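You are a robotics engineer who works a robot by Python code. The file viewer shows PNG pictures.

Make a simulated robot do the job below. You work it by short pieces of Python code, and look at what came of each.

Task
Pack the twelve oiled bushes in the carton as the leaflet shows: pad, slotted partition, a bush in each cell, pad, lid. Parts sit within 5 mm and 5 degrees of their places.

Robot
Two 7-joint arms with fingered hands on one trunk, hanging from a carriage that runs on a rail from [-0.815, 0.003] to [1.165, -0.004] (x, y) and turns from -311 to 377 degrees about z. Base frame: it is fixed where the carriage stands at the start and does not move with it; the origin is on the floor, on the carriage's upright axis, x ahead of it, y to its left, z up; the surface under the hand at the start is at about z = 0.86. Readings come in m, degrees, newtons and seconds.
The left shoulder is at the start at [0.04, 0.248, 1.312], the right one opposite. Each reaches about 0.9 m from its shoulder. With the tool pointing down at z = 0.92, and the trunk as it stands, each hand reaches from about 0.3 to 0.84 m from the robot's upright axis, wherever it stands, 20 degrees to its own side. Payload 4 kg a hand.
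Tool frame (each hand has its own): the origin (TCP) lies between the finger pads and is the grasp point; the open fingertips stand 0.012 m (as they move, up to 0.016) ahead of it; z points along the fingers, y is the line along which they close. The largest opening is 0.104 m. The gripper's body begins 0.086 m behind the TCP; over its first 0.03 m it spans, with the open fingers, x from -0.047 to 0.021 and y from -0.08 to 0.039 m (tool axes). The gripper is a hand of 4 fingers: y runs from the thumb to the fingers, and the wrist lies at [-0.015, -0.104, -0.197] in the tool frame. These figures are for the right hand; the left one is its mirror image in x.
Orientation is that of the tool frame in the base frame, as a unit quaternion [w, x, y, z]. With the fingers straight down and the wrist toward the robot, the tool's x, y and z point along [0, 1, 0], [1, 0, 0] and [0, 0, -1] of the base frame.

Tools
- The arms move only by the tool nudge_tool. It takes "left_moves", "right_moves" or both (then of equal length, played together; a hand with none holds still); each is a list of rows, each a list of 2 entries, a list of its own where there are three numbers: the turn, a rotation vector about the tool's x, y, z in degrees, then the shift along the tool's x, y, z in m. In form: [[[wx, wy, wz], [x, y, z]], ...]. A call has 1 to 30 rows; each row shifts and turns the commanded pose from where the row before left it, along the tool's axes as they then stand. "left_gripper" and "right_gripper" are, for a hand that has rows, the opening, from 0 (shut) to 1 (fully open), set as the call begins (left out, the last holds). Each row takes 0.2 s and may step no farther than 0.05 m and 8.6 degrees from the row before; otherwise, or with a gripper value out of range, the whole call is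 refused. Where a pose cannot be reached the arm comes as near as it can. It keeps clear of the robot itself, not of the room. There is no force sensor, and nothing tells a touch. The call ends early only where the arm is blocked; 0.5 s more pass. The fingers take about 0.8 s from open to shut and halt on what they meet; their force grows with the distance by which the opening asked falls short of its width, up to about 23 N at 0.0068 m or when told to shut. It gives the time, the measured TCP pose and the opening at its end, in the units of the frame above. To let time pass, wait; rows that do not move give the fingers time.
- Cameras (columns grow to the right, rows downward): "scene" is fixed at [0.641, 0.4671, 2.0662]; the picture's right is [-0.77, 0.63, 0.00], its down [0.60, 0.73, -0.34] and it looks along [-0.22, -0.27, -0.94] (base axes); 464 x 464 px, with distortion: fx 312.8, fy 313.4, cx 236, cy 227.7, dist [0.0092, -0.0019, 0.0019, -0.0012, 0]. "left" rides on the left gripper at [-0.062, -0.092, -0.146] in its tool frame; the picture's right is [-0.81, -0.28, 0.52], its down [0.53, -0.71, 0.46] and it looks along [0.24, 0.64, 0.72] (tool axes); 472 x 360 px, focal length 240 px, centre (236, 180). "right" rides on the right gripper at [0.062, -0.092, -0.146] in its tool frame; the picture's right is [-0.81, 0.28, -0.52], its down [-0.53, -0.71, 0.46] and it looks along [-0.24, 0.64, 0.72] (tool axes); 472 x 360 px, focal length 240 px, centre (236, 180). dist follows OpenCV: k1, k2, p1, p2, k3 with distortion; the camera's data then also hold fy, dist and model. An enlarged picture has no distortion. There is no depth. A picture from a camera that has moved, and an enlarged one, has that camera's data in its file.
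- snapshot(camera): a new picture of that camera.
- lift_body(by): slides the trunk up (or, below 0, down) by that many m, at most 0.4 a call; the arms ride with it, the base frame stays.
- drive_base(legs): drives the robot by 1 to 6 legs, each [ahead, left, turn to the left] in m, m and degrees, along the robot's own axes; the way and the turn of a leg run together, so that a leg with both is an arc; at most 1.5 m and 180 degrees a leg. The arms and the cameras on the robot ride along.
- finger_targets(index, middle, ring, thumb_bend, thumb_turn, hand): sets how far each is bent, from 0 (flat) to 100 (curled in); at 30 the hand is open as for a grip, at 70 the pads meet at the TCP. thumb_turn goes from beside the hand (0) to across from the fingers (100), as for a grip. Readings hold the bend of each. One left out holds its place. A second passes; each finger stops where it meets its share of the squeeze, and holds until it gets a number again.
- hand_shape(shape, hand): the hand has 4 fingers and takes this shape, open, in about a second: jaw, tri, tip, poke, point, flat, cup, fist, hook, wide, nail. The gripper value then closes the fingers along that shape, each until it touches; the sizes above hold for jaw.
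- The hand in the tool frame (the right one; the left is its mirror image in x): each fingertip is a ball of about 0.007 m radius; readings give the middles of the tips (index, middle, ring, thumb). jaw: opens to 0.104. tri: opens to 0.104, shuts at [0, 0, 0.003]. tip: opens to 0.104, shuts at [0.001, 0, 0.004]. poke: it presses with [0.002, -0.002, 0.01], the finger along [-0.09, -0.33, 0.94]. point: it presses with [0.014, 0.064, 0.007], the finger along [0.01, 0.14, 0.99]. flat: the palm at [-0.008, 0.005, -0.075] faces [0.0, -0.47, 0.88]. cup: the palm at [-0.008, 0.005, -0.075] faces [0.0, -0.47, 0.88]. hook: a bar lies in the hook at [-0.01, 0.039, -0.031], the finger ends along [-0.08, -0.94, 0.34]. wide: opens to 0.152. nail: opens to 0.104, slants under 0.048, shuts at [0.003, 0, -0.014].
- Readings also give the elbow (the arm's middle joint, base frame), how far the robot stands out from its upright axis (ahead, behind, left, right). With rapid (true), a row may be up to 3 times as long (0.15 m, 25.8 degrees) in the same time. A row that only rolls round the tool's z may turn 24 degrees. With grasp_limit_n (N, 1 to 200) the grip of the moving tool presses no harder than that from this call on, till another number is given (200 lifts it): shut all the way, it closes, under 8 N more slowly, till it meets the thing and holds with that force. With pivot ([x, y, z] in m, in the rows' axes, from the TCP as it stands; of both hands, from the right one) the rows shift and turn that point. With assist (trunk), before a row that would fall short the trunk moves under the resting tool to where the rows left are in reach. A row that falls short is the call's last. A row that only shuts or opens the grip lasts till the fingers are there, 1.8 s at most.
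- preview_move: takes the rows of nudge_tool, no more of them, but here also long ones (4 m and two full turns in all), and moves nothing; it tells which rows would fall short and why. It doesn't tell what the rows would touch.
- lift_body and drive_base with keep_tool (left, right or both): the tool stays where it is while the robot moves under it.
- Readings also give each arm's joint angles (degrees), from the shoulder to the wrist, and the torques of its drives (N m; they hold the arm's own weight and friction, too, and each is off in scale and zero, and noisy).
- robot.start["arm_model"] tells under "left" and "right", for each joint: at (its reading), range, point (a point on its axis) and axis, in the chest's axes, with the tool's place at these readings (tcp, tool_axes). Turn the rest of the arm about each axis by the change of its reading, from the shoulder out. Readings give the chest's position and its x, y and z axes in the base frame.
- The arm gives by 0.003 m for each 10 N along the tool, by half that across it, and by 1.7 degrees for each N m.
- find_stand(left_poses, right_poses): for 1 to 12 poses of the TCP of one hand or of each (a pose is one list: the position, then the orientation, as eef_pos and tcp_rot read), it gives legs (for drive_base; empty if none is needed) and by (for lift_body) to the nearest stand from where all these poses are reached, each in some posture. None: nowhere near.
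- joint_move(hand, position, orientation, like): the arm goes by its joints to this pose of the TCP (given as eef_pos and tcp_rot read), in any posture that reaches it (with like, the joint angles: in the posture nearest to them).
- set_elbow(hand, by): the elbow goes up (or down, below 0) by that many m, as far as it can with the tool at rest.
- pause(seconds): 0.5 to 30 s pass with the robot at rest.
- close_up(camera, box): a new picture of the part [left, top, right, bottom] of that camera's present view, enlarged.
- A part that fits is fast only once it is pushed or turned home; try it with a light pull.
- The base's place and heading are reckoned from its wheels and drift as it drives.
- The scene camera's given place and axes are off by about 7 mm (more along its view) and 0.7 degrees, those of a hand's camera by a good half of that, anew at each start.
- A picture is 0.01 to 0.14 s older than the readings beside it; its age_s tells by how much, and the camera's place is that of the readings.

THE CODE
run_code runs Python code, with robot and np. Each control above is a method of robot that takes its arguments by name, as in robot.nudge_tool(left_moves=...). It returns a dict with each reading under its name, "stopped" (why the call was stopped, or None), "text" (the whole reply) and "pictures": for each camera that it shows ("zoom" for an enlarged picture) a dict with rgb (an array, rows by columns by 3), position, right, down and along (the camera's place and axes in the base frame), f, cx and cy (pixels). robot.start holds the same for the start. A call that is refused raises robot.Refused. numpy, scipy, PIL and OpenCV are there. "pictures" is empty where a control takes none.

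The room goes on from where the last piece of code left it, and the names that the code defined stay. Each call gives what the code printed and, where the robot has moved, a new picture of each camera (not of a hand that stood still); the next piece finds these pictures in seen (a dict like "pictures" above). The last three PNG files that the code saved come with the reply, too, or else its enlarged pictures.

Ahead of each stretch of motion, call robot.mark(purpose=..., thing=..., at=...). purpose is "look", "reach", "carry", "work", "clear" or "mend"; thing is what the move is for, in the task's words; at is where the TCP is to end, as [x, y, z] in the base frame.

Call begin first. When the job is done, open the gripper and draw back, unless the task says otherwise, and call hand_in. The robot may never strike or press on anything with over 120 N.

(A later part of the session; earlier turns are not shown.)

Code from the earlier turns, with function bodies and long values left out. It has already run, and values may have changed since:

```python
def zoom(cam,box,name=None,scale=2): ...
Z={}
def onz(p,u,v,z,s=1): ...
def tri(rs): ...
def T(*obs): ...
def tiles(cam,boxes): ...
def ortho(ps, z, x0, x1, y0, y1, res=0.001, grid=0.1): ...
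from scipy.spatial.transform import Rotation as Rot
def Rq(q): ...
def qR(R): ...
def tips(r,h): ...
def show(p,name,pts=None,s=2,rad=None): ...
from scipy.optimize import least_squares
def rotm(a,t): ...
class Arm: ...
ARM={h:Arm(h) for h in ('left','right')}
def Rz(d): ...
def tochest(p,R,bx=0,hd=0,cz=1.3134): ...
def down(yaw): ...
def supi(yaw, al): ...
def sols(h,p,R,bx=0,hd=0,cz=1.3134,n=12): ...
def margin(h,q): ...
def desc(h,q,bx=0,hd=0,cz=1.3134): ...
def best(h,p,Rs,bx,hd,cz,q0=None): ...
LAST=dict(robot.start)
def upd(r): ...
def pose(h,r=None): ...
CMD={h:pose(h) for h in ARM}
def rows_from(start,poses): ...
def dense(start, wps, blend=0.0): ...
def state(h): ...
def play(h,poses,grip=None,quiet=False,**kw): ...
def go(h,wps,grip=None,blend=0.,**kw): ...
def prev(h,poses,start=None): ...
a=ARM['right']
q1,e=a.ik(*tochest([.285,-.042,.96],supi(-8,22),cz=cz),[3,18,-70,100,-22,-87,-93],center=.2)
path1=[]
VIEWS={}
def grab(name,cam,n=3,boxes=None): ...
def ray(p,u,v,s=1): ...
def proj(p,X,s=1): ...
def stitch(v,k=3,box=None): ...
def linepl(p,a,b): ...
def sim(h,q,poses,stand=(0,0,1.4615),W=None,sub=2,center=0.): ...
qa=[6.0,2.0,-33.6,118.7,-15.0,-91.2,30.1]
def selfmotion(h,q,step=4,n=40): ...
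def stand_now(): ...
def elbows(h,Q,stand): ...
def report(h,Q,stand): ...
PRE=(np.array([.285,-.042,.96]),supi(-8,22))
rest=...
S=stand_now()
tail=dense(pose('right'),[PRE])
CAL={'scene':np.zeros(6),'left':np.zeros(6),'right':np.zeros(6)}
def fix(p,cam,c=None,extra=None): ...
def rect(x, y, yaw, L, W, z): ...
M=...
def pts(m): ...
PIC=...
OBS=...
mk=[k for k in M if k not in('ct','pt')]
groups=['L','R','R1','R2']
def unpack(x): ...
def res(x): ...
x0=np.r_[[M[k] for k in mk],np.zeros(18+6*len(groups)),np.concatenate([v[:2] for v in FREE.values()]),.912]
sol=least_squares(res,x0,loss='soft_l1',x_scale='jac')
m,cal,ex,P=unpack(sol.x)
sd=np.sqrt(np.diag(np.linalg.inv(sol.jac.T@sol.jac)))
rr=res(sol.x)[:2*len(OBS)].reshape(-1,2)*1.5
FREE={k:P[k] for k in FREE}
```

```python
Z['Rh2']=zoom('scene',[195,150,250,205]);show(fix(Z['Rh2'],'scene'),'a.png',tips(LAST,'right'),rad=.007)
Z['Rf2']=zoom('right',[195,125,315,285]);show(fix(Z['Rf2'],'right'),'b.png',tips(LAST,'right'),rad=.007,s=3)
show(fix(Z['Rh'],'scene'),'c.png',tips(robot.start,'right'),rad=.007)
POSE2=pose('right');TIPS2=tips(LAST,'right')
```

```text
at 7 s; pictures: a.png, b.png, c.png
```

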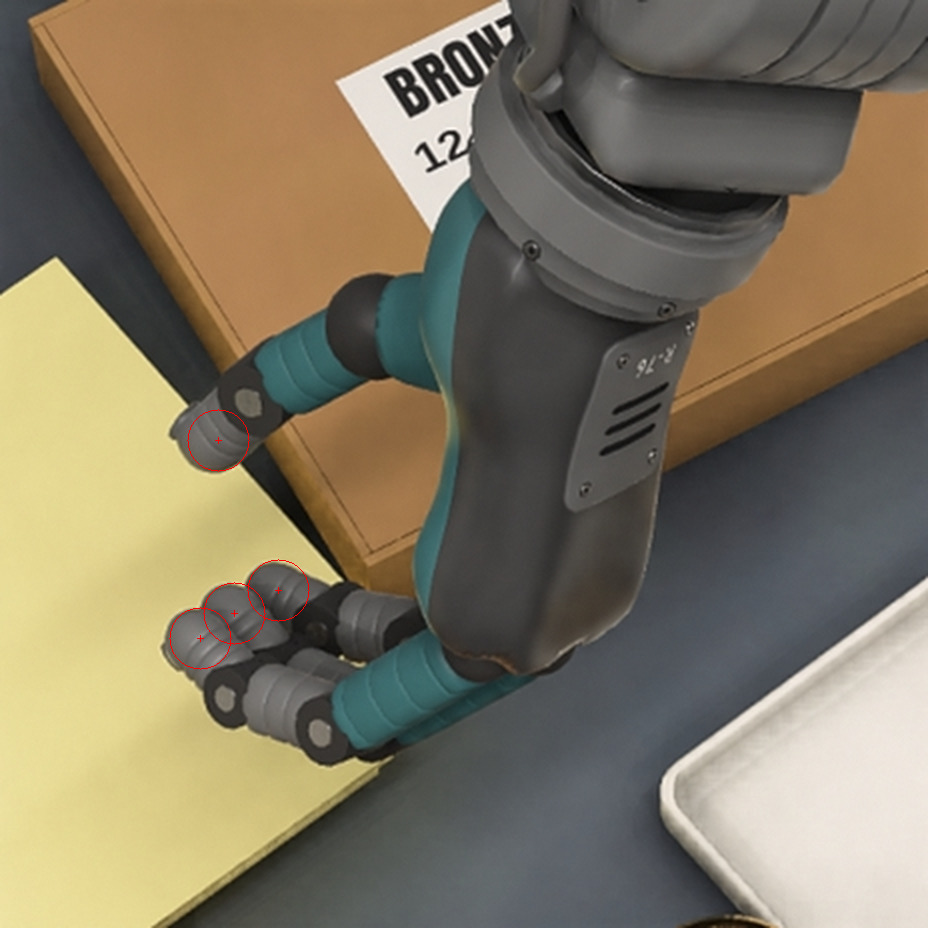

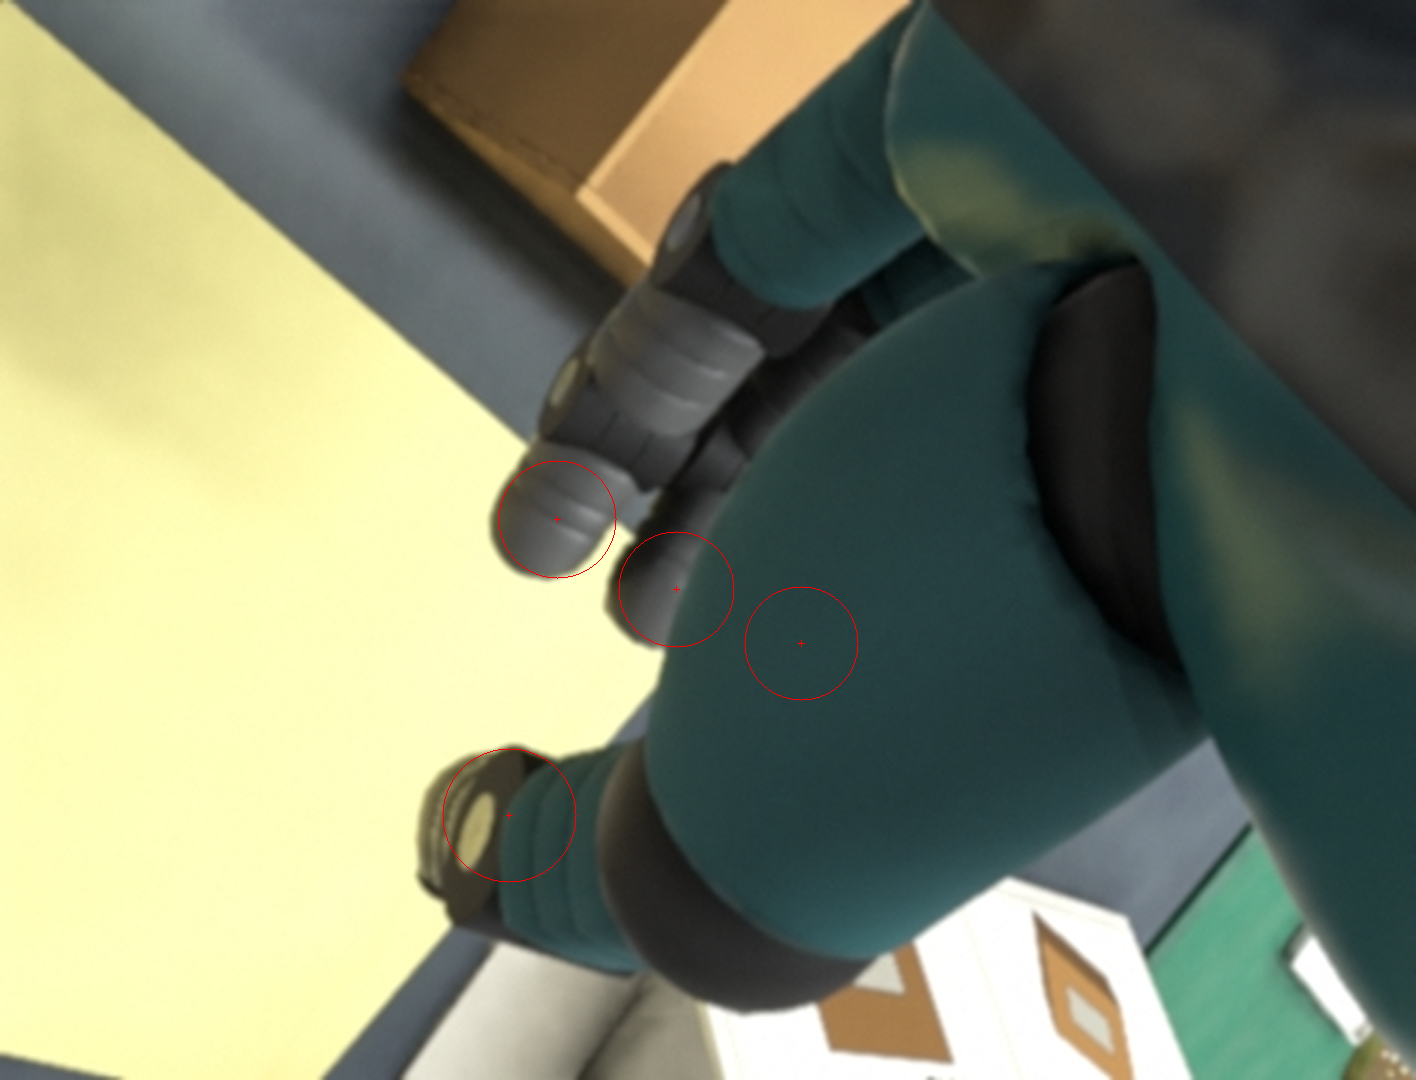

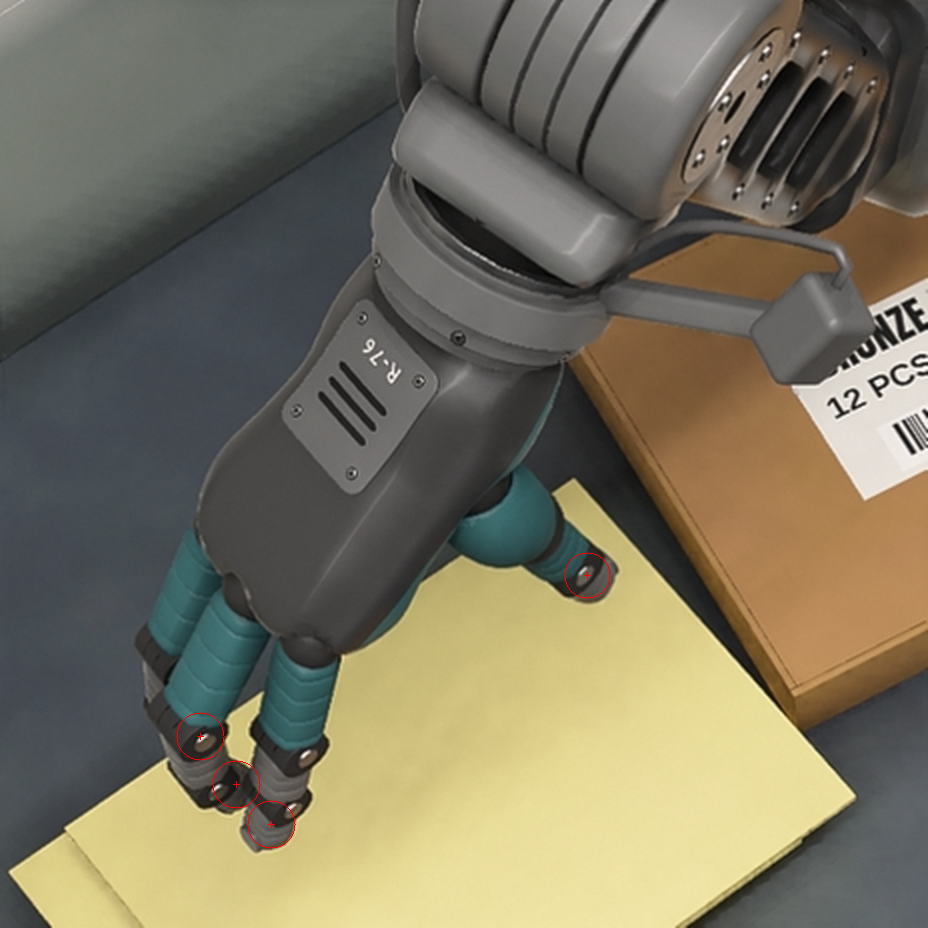

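```python
PIC['Rh2']=(Z['Rh2'],'scene',2,'S');PIC['Rh']=(Z['Rh'],'scene',2,'S');PIC['Rf2']=(Z['Rf2'],'right',3,'Rf');PIC['Lf']=(Z['Lf'],'left',2,'Lf')
t0=tips(robot.start,'right');tl=tips(robot.start,'left')
KNOWN=[('Rh2',TIPS2[3],216,440,2.5),('Rh2',TIPS2[0],279,590,2.5),('Rh2',TIPS2[2],199,639,2.5),('Rf2',TIPS2[0],548,521,4),('Rf2',TIPS2[1],664,591,4),('Rh',t0[0],271,826,2.5),('Rh',t0[3],590,579,2.5),('Lf',tl[1],346,226,2.5),('Lf',tl[0],389,195,3)]
OBS=[o for o in OBS if o[:2] not in [('carton','cfA')]]+[('Rh2','lA',29,20),('Rh2','lD',369,563),('Rh2','pB',56,256)]
res0=res
def res2(x):
    m,cal,ex,P=unpack(x)
    return np.r_[res0(x),np.concatenate([(proj(fix(PIC[k][0],PIC[k][1],cal[PIC[k][1]]),X,PIC[k][2])[0]-[u,v])/s for k,X,u,v,s in KNOWN])]
sol=least_squares(res2,sol.x,loss='soft_l1',x_scale='jac');m,cal,ex,P=unpack(sol.x)
sd=np.sqrt(np.diag(np.linalg.inv(sol.jac.T@sol.jac)))
print({k:(round(float(m[k]),4),round(float(s),4)) for k,s in zip(mk,sd)});print(cal);print(ex)
rr=res2(sol.x);print(rr[-18:]);rr=rr[:2*len(OBS)].reshape(-1,2)*1.5
print(np.sqrt((rr**2).mean()),[(o[:2],np.round(e,1)) for o,e in zip(OBS,rr) if np.abs(e).max()>2.5])
M.update(m);CAL.update(cal);FREE={k:P[k] for k in FREE};print(FREE)
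p,R=POSE2;ps=fix(Z['Rh2'],'scene');pr=fix(Z['Rf2'],'right')
def onplane(pic,u,v,s,p,R,ax,val):
    o,d=ray(pic,u,v,s);o=R.T@(o-p);d=R.T@d;return o+d*(val-o[ax])/d[ax]
for n,u,v,x in [('ring DIP',225,698,-.037),('ring PIP',319,733,-.040),('ring PIP out',327,765,-.034),('mid PIP out',378,758,-.011),('ring nail',163,650,-.028),('thumb IP',249,403,-.007),('thumb MCP',362,322,0),('thumb nail',170,436,0),('knuckle',540,672,-.036),('back',633,612,-.011)]:
    print(n,onplane(ps,u,v,2,p,R,0,x))
for n,u,v,x in [('idx DIP',565,384,.014),('idx PIP',685,221,.018)]: print(n,onplane(pr,u,v,3,p,R,0,x))
```

```text
{'z0': (0.86, 0.0011), 'cx': (0.5167, 0.0006), 'cy': (0.1037, 0.0005), 'cyaw': (3.8332, 0.1479), 'cL': (0.2314, 0.0007), 'cW': (0.1732, 0.0005), 'cH': (0.0601, 0.0007), 'px': (0.4331, 0.0006), 'py': (-0.11, 0.0006), 'pyaw': (-0.0921, 0.1583), 'pL': (0.2202, 0.0007), 'pW': (0.1633, 0.0007), 'pz': (0.8932, 0.001), 'qx': (0.4572, 0.0007), 'qy': (-0.1105, 0.0008), 'qyaw': (-0.1102, 0.2781), 'lx': (0.1815, 0.0008), 'ly': (-0.1453, 0.001), 'lyaw': (-9.37, 0.1683), 'lL': (0.2389, 0.0008), 'lW': (0.1823, 0.0008), 'lH': (0.0286, 0.001)}
{'scene': array([-0.0119,  0.0002,  0.0093, -0.0009,  0.0009, -0.0009]), 'left': array([ 0.0011, -0.0015, -0.0093, -0.0003, -0.0013, -0.0017]), 'right': array([ 0.0031,  0.0012,  0.004 , -0.0007, -0.004 , -0.0059])}
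{'L': array([-0.0001, -0.    , -0.    , -0.    , -0.0002, -0.0001]), 'R': array([-0.0001, -0.0001,  0.    ,  0.0005,  0.0001,  0.0002]), 'R1': array([-0.0002,  0.0001, -0.    , -0.0005, -0.0023, -0.0004]), 'R2': array([ 0.0001,  0.0001,  0.    , -0.0003,  0.0004,  0.0001])}
[ 0.632   0.2404 -0.4205  0.3842  0.3906  0.0813  0.1251 -0.2903  1.1326 -0.4326 -0.0232  0.0229 -0.9143 -1.5859  0.7783 -0.2345 -0.0797  0.2177]
1.2174080816561206 [(('Rcart', 'cB'), array([ 1.4, -4.6])), (('Rcart', 'cbB'), array([-4.4,  0.5])), (('pad', 'qD'), array([-0.4,  2.6])), (('lid', 'lbD'), array([-1.8,  3. ])), (('lid', 'lbC'), array([-1.1, -3.8])), (('R1', 'cB'), array([ 1. , -2.9])), (('R1', 'lbD'), array([-2.9, -0.2])), (('R2', 'cbC'), array([3.4, 0.1])), (('Rrack', 's7'), array([-1.7,  3.2])), (('Lrack', 's9'), array([-0.2, -3.3])), (('Rrack', 's9'), array([-1.6,  2.7]))]
{'s0': array([0.891 , 0.0785, 0.9101]), 's1': array([0.8889, 0.1085, 0.9101]), 's2': array([0.8588, 0.1366, 0.9101]), 's3': array([0.8567, 0.1664, 0.9101]), 's4': array([0.855 , 0.1966, 0.9101]), 's5': array([0.6751, 0.0642, 0.9101]), 's6': array([0.6723, 0.0944, 0.9101]), 's7': array([0.6992, 0.1258, 0.9101]), 's8': array([0.6976, 0.1559, 0.9101]), 's9': array([0.6956, 0.1859, 0.9101])}
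ring DIP [-0.037   0.0307 -0.0107]
ring PIP [-0.04    0.0403 -0.037 ]
ring PIP out [-0.034   0.0491 -0.031 ]
mid PIP out [-0.011   0.0549 -0.0252]
ring nail [-0.028   0.0203  0.0114]
thumb IP [-0.007  -0.0265 -0.0155]
thumb MCP [ 0.     -0.0382 -0.0473]
thumb nail [ 0.     -0.0212  0.0165]
knuckle [-0.036   0.0341 -0.0979]
back [-0.011   0.0301 -0.1061]
idx DIP [ 0.014   0.0275 -0.0072]
idx PIP [ 0.018   0.0296 -0.0366]
at 7 s; pictures: none, as the robot has not moved
```

```python
RG=supi(-10,35);PG=np.array([.3365,-.054,.894]);back=Rz(-10)@[-1,0,0]
PRE=(PG+.035*back+[0,0,.06],RG)
rest=dense(PRE,[(PG+.027*back,RG),(PG,RG),(PG+[0,0,.1],supi(-10,20)),([.43,.16,1.03],supi(-5,20)),([.43,.16,.955],supi(-5,30)),([.39,.16,1.0],supi(-5,30))])
q1,e=a.ik(*tochest(*PRE,*S),[-27,7,-48,114,-41,-72,-121]);print(e)
qn=np.array(LAST['right_joint angles'])
cands=selfmotion('right',q1,step=8)
for q in cands:
    if -45<q[0]<-10:
        Qi=np.array([qn+(q-qn)*s for s in np.linspace(0,1,11)]);E=elbows('right',Qi,S)
        zs=[a.fk(x)[0][2]+S[2] for x in Qi]
        print(desc('right',q,*S),'|',report('right',sim('right',q,rest,S,center=.03),S),'| way: ey',E[:,1].min().round(3),'z',min(zs).round(3))
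```

```text
9.974763129634426e-07
[ -13   12  -51  114  -18  -88 -119] m=27 elbow [-0.01 -0.29  1.14] | min elbow y -0.320 z 1.138, min margin 7 at 11 [  20  -16  -65   69  -13  -83 -108]; end [  18  -14  -68   78  -11  -91 -107] elbow [ 0.14 -0.14  1.17] | way: ey -0.333 z 0.954
[ -16    9  -48  114  -21  -86 -123] m=29 elbow [-0.03 -0.28  1.15] | min elbow y -0.308 z 1.137, min margin 6 at 11 [  18  -17  -63   69  -16  -83 -110]; end [  16  -15  -66   78  -13  -91 -109] elbow [ 0.13 -0.14  1.17] | way: ey -0.333 z 0.954
[ -20    6  -44  114  -24  -85 -127] m=29 elbow [-0.05 -0.26  1.15] | min elbow y -0.296 z 1.136, min margin 5 at 11 [  16  -18  -61   69  -18  -82 -112]; end [  14  -16  -64   78  -16  -90 -111] elbow [ 0.13 -0.13  1.17] | way: ey -0.333 z 0.954
[ -23    2  -41  114  -27  -83 -131] m=25 elbow [-0.07 -0.24  1.15] | min elbow y -0.282 z 1.137, min margin 4 at 11 [  14  -19  -58   69  -21  -82 -113]; end [  12  -16  -62   78  -18  -90 -113] elbow [ 0.12 -0.13  1.17] | way: ey -0.333 z 0.954
[ -26   -2  -38  114  -30  -80 -135] m=21 elbow [-0.08 -0.22  1.16] | min elbow y -0.269 z 1.138, min margin 3 at 11 [  12  -20  -56   69  -23  -81 -115]; end [  10  -17  -60   78  -21  -89 -115] elbow [ 0.11 -0.13  1.17] | way: ey -0.333 z 0.954
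[ -30   -6  -36  114  -33  -78 -140] m=17 elbow [-0.1  -0.2   1.17] | min elbow y -0.254 z 1.140, min margin 2 at 11 [  11  -21  -54   69  -26  -80 -117]; end [   8  -19  -58   78  -23  -88 -116] elbow [ 0.1  -0.12  1.17] | way: ey -0.333 z 0.954
[ -32  -10  -33  114  -35  -75 -144] m=13 elbow [-0.11 -0.18  1.18] | min elbow y -0.239 z 1.144, min margin 1 at 11 [   9  -22  -52   69  -28  -79 -118]; end [   6  -20  -57   78  -26  -88 -118] elbow [ 0.09 -0.11  1.17] | way: ey -0.333 z 0.954
[ -35  -14  -31  114  -38  -72 -148] m=9 elbow [-0.12 -0.15  1.19] | min elbow y -0.222 z 1.149, min margin 0 at 10 [   5  -23  -52   75  -36  -80 -121]; end [   7  -19  -57   78  -25  -88 -117] elbow [ 0.09 -0.12  1.17] | way: ey -0.333 z 0.954
[ -38  -19  -29  114  -40  -69 -152] m=4 elbow [-0.13 -0.13  1.21] | min elbow y -0.205 z 1.155, min margin 1 at 10 [   6  -22  -53   75  -35  -81 -120]; end [   8  -19  -58   78  -24  -88 -117] elbow [ 0.1  -0.12  1.17] | way: ey -0.333 z 0.954
at 7 s; pictures: none, as the robot has not moved
```

```python
def jmove(h,p,R,like=None):
    kw={} if like is None else dict(like=[float(x) for x in like])
    r=upd(robot.joint_move(hand=h,position=[float(x) for x in p],orientation=qR(R),**kw))
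    CMD[h]=(np.array(p,float),R) if not r['stopped'] else pose(h);state(h);return r
robot.mark(purpose='reach',thing='pad',at=PG.tolist())
r=jmove('right',*PRE,like=[-25,0,-40,114,-29,-81,-133])
print(LAST['stands out'])
grab('R3','right')
P=pts(M)
show(fix(stitch(VIEWS['R3']),'right'),'a.png',np.array([P[k] for k in P if k[0] in 'pql' or k[:2] in('cA','cB','cC','cD','cb')]),s=1)
Z['Rh3']=zoom('scene',[185,135,263,213]);show(fix(Z['Rh3'],'scene'),'c.png',tips(LAST,'right'),rad=.007);POSE3=pose('right')
```

```text
right t=10.1 pos [ 0.3019 -0.047   0.9533] err mm [-0.1  0.9 -0.7] deg [ 0.21  0.14 -0.04] w 0.0219 q [-22.4, 3.4, -42.2, 114.1, -26.0, -83.3, -130.0] elbow [-0.062, -0.2446, 1.1532] chest [-0.0004, 0.0008, 1.4616] stopped None
[0.5, 0.138, 0.53, 0.323]
at 10 s; pictures: scene, right, a.png, c.png
```

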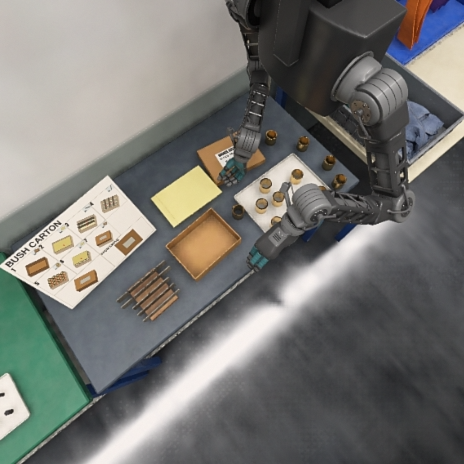

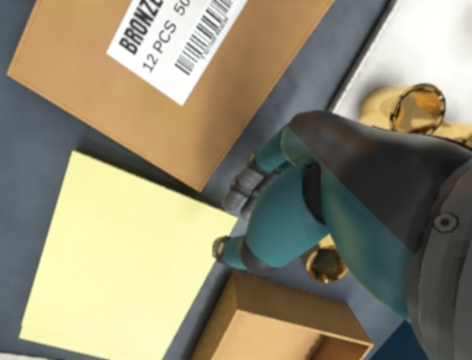

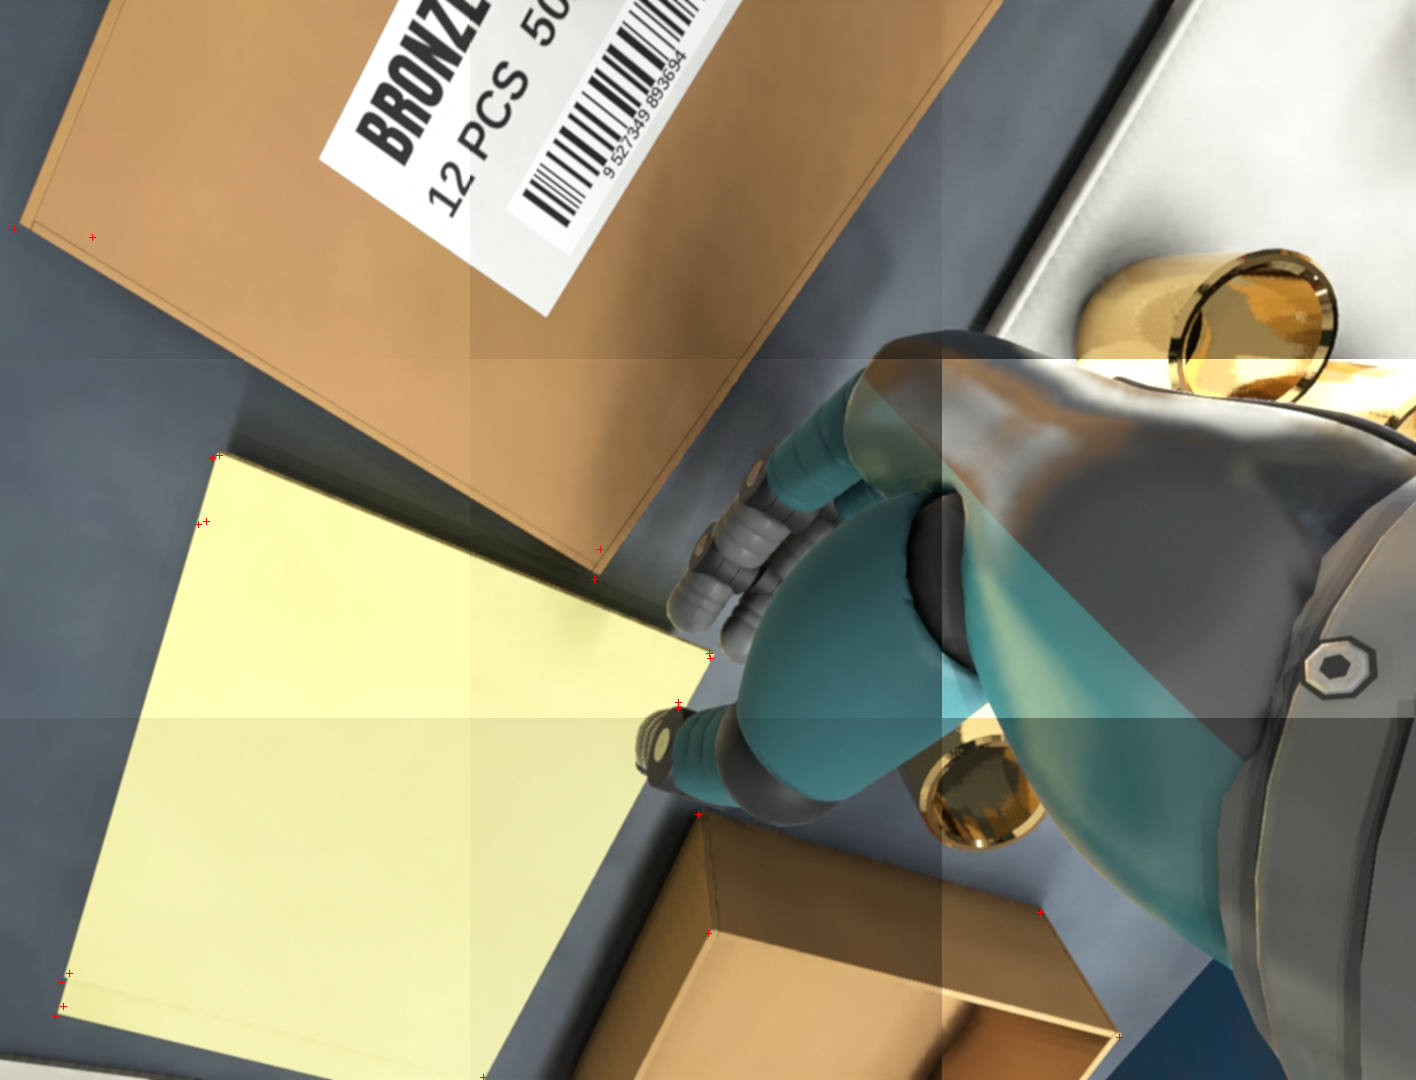

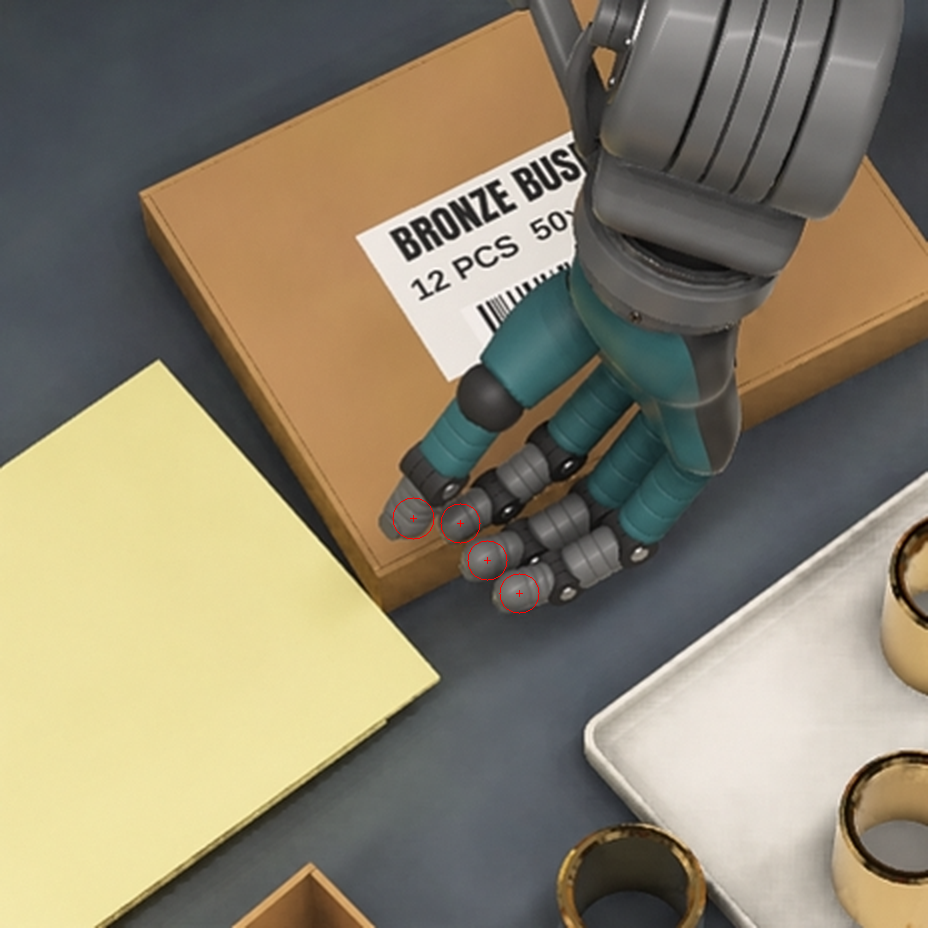

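```python
PIC['R3']=(stitch(VIEWS['R3']),'right',1,'R3');PIC['Rh3']=(Z['Rh3'],'scene',2,'S')
OBS+=[('R3','lA',19,223),('R3','lD',598,574),('R3','pB',214,455),('R3','pC',712,657),('R3','qA',56,1014),('R3','cB',710,929),('R3','cC',1120,1036),('R3','cbC',1041,911),('R3','cbB',700,812),
('Rh3','lA',139,192),('Rh3','lD',378,573),('Rh3','lbD',384,611),('Rh3','pB',158,360),('Rh3','pC',439,677),('Rh3','qC',387,719),('Rh3','cB',310,863)]
t3=tips(LAST,'right');KNOWN+=[('Rh3',t3[0],460,523,2.5),('Rh3',t3[1],487,561,2.5),('Rh3',t3[2],519,593,2.5)]
groups=['L','R','R1','R2','R3']
def solve():
    global sol,FREE
    x0=np.r_[[M[k] for k in mk],np.concatenate(list(CAL.values())),np.zeros(6*len(groups)),np.concatenate([v[:2] for v in FREE.values()]),.91]
    sol=least_squares(res2,x0,loss='soft_l1',x_scale='jac');m,cal,ex,P=unpack(sol.x)
    sd=np.sqrt(np.diag(np.linalg.inv(sol.jac.T@sol.jac)))
    print({k:(round(float(m[k]),4),round(float(s),4)) for k,s in zip(mk,sd)});print(cal);print(ex)
    rr=res2(sol.x);print(rr[-2*len(KNOWN):]);rr=rr[:2*len(OBS)].reshape(-1,2)*1.5
    print(np.sqrt((rr**2).mean()),[(o[:2],np.round(e,1)) for o,e in zip(OBS,rr) if np.abs(e).max()>2.5])
    M.update(m);CAL.update(cal);FREE={k:P[k] for k in FREE}
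solve()
def tray(pic,u,v,s,ps):
    o,d=ray(pic,u,v,s);return ps[1].T@(o-ps[0]),ps[1].T@d
for n,a2,a3 in [('ring DIP',(225,698),(567,593)),('ring PIP',(319,733),(640,553)),('thumb IP',(249,403),(450,489))]:
    print(n,tri([tray(fix(Z['Rh2'],'scene'),*a2,2,POSE2),tray(fix(Z['Rh3'],'scene'),*a3,2,POSE3)]))
P=pts(M);print({k:P[k] for k in('lD','lC','pC','qC','pB')})
```

```text
{'z0': (0.8595, 0.0009), 'cx': (0.5166, 0.0005), 'cy': (0.1038, 0.0005), 'cyaw': (3.8367, 0.1281), 'cL': (0.2317, 0.0006), 'cW': (0.1734, 0.0005), 'cH': (0.06, 0.0005), 'px': (0.4331, 0.0005), 'py': (-0.1102, 0.0004), 'pyaw': (-0.0676, 0.1369), 'pL': (0.2205, 0.0006), 'pW': (0.1635, 0.0005), 'pz': (0.8929, 0.0008), 'qx': (0.457, 0.0005), 'qy': (-0.1108, 0.0005), 'qyaw': (-0.0388, 0.1746), 'lx': (0.1808, 0.0006), 'ly': (-0.1458, 0.0008), 'lyaw': (-9.3901, 0.1407), 'lL': (0.2393, 0.0008), 'lW': (0.1825, 0.0007), 'lH': (0.0283, 0.0008)}
{'scene': array([-0.0119,  0.0006,  0.0082, -0.0006,  0.0011, -0.001 ]), 'left': array([ 0.0011, -0.0015, -0.0095, -0.0008, -0.0016, -0.0014]), 'right': array([ 0.0024,  0.0014,  0.0039, -0.0003, -0.0029, -0.0071])}
{'L': array([-0.0001,  0.    , -0.    , -0.0001, -0.0003, -0.0001]), 'R': array([-0.    , -0.0001,  0.    ,  0.0003,  0.0004,  0.0004]), 'R1': array([-0.0002,  0.0002, -0.0001, -0.0007, -0.0024, -0.0002]), 'R2': array([ 0.0001, -0.    , -0.    , -0.0001,  0.0003,  0.0003]), 'R3': array([-0.0003,  0.0002,  0.    , -0.0001, -0.0006, -0.0006])}
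[ 0.4205  0.3647 -0.665   0.4584  0.1779  0.1195  1.2592 -0.5511  2.1965 -0.6658  0.0026 -0.0437 -1.008  -1.5174  0.8896 -0.3502 -0.0074  0.129  -0.0424
  0.2589 -0.3157 -0.1958 -0.4505 -0.0905]
1.197749020303712 [(('Rcart', 'cB'), array([ 1.4, -4.4])), (('Rcart', 'cbB'), array([-4.6,  0.7])), (('lid', 'lbC'), array([-1.1, -4.2])), (('R1', 'cB'), array([ 1.1, -3.2])), (('R1', 'lbD'), array([-3.7,  0. ])), (('R2', 'cbC'), array([4. , 0.3])), (('Rrack', 's7'), array([-1.6,  3.1])), (('Lrack', 's9'), array([-0.2, -3.2])), (('Rh3', 'lD'), array([1. , 2.5]))]
ring DIP (array([-0.0348,  0.031 , -0.0099]), [0.0008, 0.0008])
ring PIP (array([-0.0372,  0.0407, -0.036 ]), [0.0011, 0.0011])
thumb IP (array([-0.0069, -0.0267, -0.0168]), [0.0009, 0.0009])
{'lD': array([ 0.3138, -0.0753,  0.8877]), 'lC': array([ 0.0777, -0.0362,  0.8877]), 'pC': array([ 0.3229, -0.0284,  0.8929]), 'qC': array([ 0.3468, -0.0289,  0.8889]), 'pB': array([ 0.3227, -0.1918,  0.8929])}
at 10 s; pictures: none, as the robot has not moved
```

```python
PG=np.array([.3365,-.0545,.8942])
go('right',[(PG+.029*back+[0,0,.012],RG,.02),(PG+.026*back,RG,.008),(PG,RG,.008)],grip=0.165,blend=1)
print(tips(LAST,'right'),LAST['right_joint torques'])
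Z['t']=zoom('scene',[185,145,255,215]);show(fix(Z['t'],'scene'),'a.png',tips(LAST,'right'),rad=.007)
Z['t']=zoom('right',[140,120,320,290]);show(fix(Z['t'],'right'),'b.png',np.vstack([tips(LAST,'right'),[P['pC'],P['lD']]]),s=2)
```

```text
right t=12.2 pos [ 0.3376 -0.0546  0.8945] err mm [ 1.1 -0.1  0.3] deg [ 0.14  0.15 -0.26] w 0.0174 q [-7.8, 11.8, -49.4, 101.5, -14.1, -78.7, -117.5] elbow [0.0145, -0.2929, 1.1404] chest [-0.0003, 0.0008, 1.4615] stopped None
[[ 0.3306 -0.059   0.8794]
 [ 0.3335 -0.0431  0.8791]
 [ 0.3334 -0.0267  0.8815]
 [ 0.3496 -0.0568  0.9064]] [2.89, -2.58, 0.16, 6.73, -0.01, 0.27, -0.21]
at 12 s; pictures: scene, right, a.png, b.png
```

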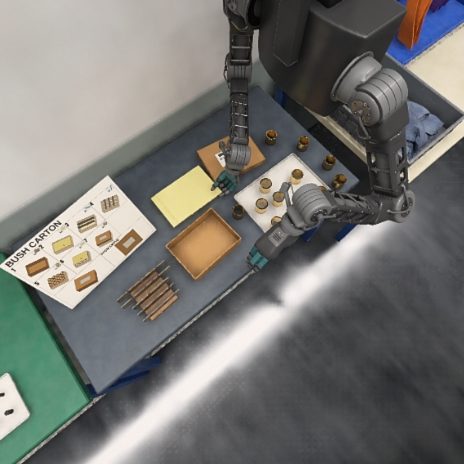

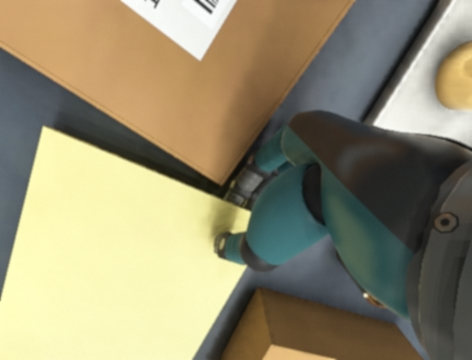

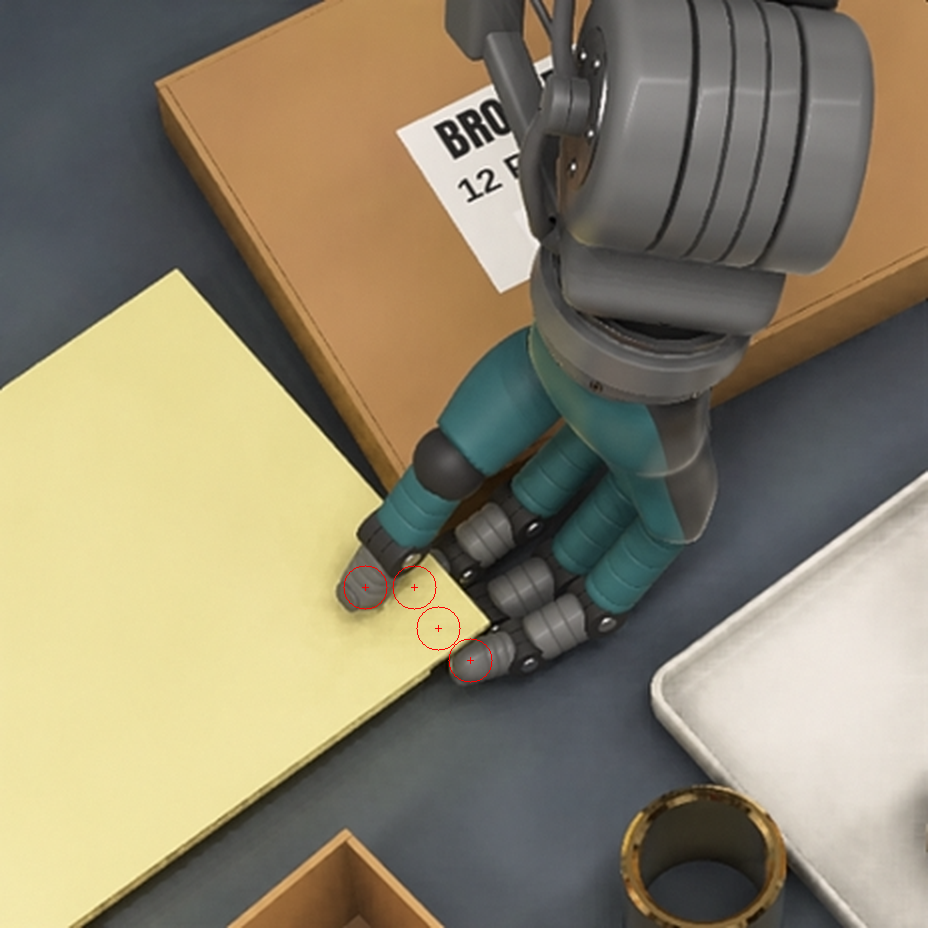

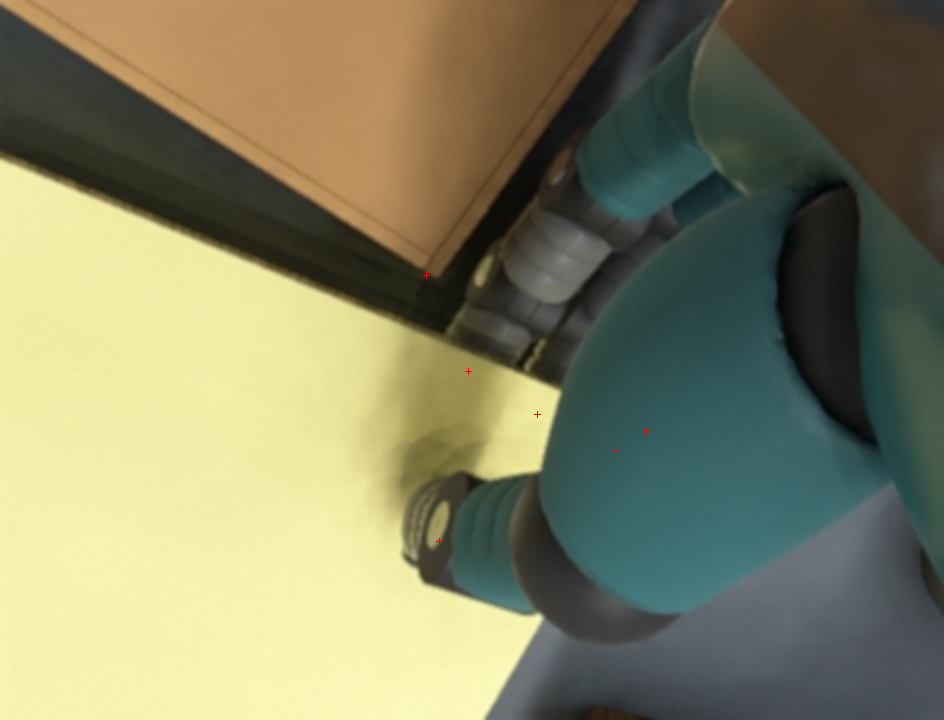

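```python
seg=dense(PRE,[(PG+.029*back+[0,0,.012],RG,.02),(PG+.026*back,RG,.008),(PG,RG,.008)],1)
for c in (0.02,0.03,0.05,0.07): print(c,len(seg),sim('right',[-22.4,3.4,-42.2,114.1,-26.0,-83.3,-130.0],seg,S,center=c)[-1])
lift=[(PG+[0,0,.02],supi(-10,28),.01),(PG+[0.01,0.03,.09],supi(-10,12),.025)]
for c in (0.03,0.06): print(report('right',sim('right',LAST['right_joint angles'],[(PG,RG)]*5+dense((PG,RG),lift,1),S,center=c),S))
robot.mark(purpose='reach',thing='pad',at=PG.tolist())
r=play('right',[CMD['right']],grip=0,grasp_limit_n=10)
print(tips(LAST,'right'),LAST['right_fingertips'])
Z['t']=zoom('scene',[145,145,255,255]);show(fix(Z['t'],'scene'),'a.png',[P[k] for k in P if k[0] in 'pq' and len(k)==2])
```

```text
0.02 9 [  -8.8271   10.8409  -48.3261  101.3731  -15.2041  -78.4265 -118.8477]
0.03 9 [  -5.1231   13.8279  -52.6292  101.3741  -12.1229  -79.4585 -114.5263]
0.05 9 [   1.5409   18.0866  -60.2278  101.3758   -6.9446  -80.6459 -107.3619]
0.07 9 [   7.118    20.7284  -66.4892  101.377    -2.9139  -81.1171 -101.8368]
min elbow y -0.327 z 1.140, min margin 28 at 11 [  4  17 -72 107 -32 -87 -97]; end [  4  17 -72 107 -32 -87 -97] elbow [ 0.07 -0.32  1.14]
min elbow y -0.342 z 1.140, min margin 24 at 11 [ 12  19 -80 107 -26 -91 -90]; end [ 12  19 -80 107 -26 -91 -90] elbow [ 0.11 -0.33  1.15]
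right t=13.3 pos [ 0.3374 -0.0544  0.8947] err mm [0.9 0.1 0.5] deg [ 0.14  0.15 -0.26] w 0.0019 q [-7.9, 11.8, -49.5, 101.5, -14.2, -78.7, -117.5] elbow [0.0145, -0.2929, 1.1404] chest [-0.0003, 0.0008, 1.4615] stopped None
[[ 0.3356 -0.06    0.8869]
 [ 0.3384 -0.0429  0.8868]
 [ 0.3385 -0.0261  0.8873]
 [ 0.3451 -0.056   0.9012]] [[0.0059, 0.0068, 0.0038], [-0.0115, 0.0071, 0.0037], [-0.028, 0.0084, 0.0011], [0.0002, -0.0099, 0.0027]]
at 13 s; pictures: scene, right, a.png
```

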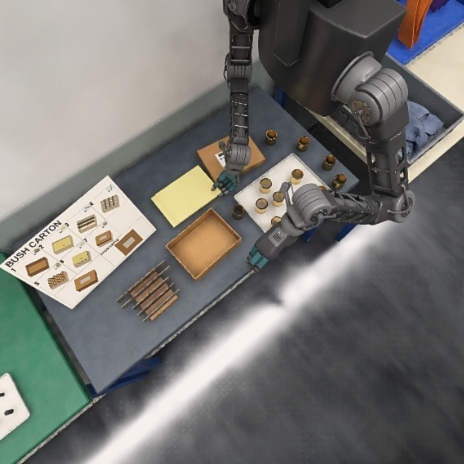

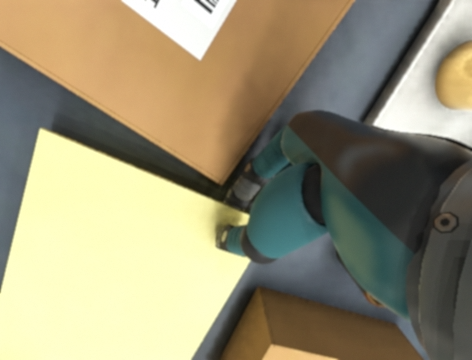

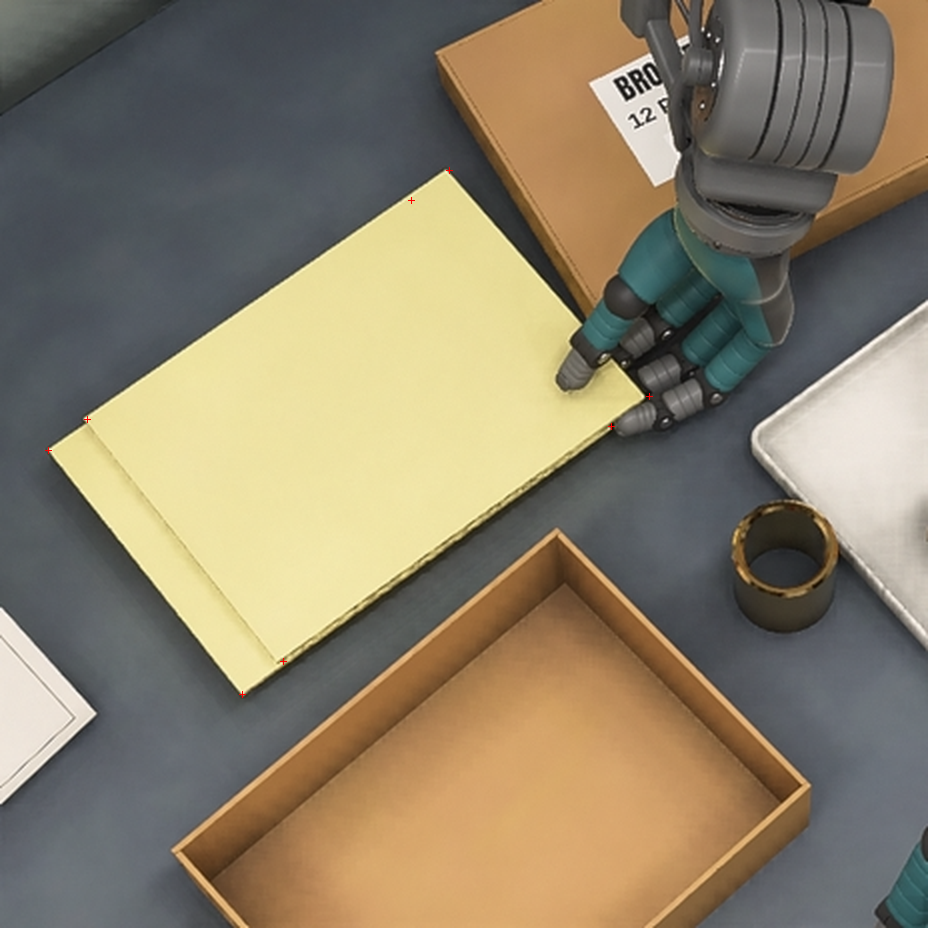

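```python
C=0.024
for nm,lift in dict(a=[(PG+[0,0,.02],supi(-10,28),.01),(PG+[0.0,0.02,.09],supi(-10,15),.025)],
  b=[(PG+[0,0,.025],supi(-10,30),.0125),(PG+[-.01,0.025,.10],supi(-10,22),.04)],
  c=[(PG+[0,0,.025],supi(-10,30),.0125),(PG+[0.02,0.025,.10],supi(-10,22),.04)],
  d=[(PG+[0,0,.025],supi(-10,28),.0125),(PG+[0.0,0.025,.10],supi(-15,15),.04)]).items():
    d=dense((PG,RG),lift,.7);Q=sim('right',LAST['right_joint angles'],d,S,center=C);print(nm,len(d),report('right',Q,S))
    d2=dense(d[-1],[([.40,.12,1.03],supi(-6,20),.04),([.43,.16,1.02],supi(-6,20),.04)],1);Q2=sim('right',Q[-1],d2,S,center=C);print('   ',report('right',Q2,S))
```

```text
a 6 min elbow y -0.310 z 1.140, min margin 31 at 5 [  -5   16  -64  110  -34  -84 -104]; end [  -5   16  -64  110  -34  -84 -104] elbow [ 0.03 -0.31  1.14]
    min elbow y -0.297 z 1.137, min margin 7 at 6 [  17  -16  -65   75  -22  -87 -108]; end [  17  -16  -65   75  -22  -87 -108] elbow [ 0.14 -0.13  1.17]
b 5 min elbow y -0.307 z 1.140, min margin 26 at 4 [  -5   14  -62  114  -27  -89 -109]; end [  -5   14  -62  114  -27  -89 -109] elbow [ 0.03 -0.3   1.14]
    min elbow y -0.291 z 1.137, min margin 8 at 6 [  18  -15  -66   75  -21  -87 -107]; end [  18  -15  -66   75  -21  -87 -107] elbow [ 0.15 -0.13  1.18]
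c 5 min elbow y -0.305 z 1.139, min margin 27 at 4 [  -2   13  -60  112  -24  -88 -111]; end [  -2   13  -60  112  -24  -88 -111] elbow [ 0.05 -0.3   1.14]
    min elbow y -0.286 z 1.138, min margin 8 at 6 [  19  -15  -67   75  -20  -87 -106]; end [  19  -15  -67   75  -20  -87 -106] elbow [ 0.15 -0.14  1.18]
d 5 min elbow y -0.305 z 1.139, min margin 27 at 4 [  -5   12  -63  109  -36  -88 -103]; end [  -5   12  -63  109  -36  -88 -103] elbow [ 0.02 -0.29  1.14]
    min elbow y -0.277 z 1.136, min margin 7 at 6 [  17  -16  -65   75  -23  -87 -108]; end [  17  -16  -65   75  -23  -87 -108] elbow [ 0.14 -0.13  1.17]
at 13 s; pictures: none, as the robot has not moved
```

```python
robot.mark(purpose='carry',thing='pad',at=[.44,.16,.955])
go('right',[(PG+[0,0,.025],supi(-10,28),.0125),(PG+[0.0,0.02,.10],supi(-10,14),.03)],blend=.7)
print(LAST['right_fingertips'])
grab('R4','right');p4=fix(stitch(VIEWS['R4']),'right');show(p4,'a.png',s=1)
Z['t']=zoom('scene',[140,145,260,265]);show(fix(Z['t'],'scene'),'b.png',[P[k] for k in P if k[0] in 'q' and len(k)==2])
```

```text
right t=14.9 pos [ 0.336  -0.0341  0.9929] err mm [-0.5  0.4 -1.3] deg [ 0.15  0.05 -0.07] w 0.0019 q [-10.0, 13.1, -59.3, 111.5, -38.4, -81.7, -108.9] elbow [-0.0013, -0.2995, 1.1436] chest [-0.0004, 0.0008, 1.4615] stopped None
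[[0.0052, 0.005, 0.0032], [-0.0106, 0.005, 0.0034], [-0.0271, 0.0045, 0.0002], [0.0001, -0.0085, 0.0034]]
at 15 s; pictures: scene, right, a.png, b.png
```

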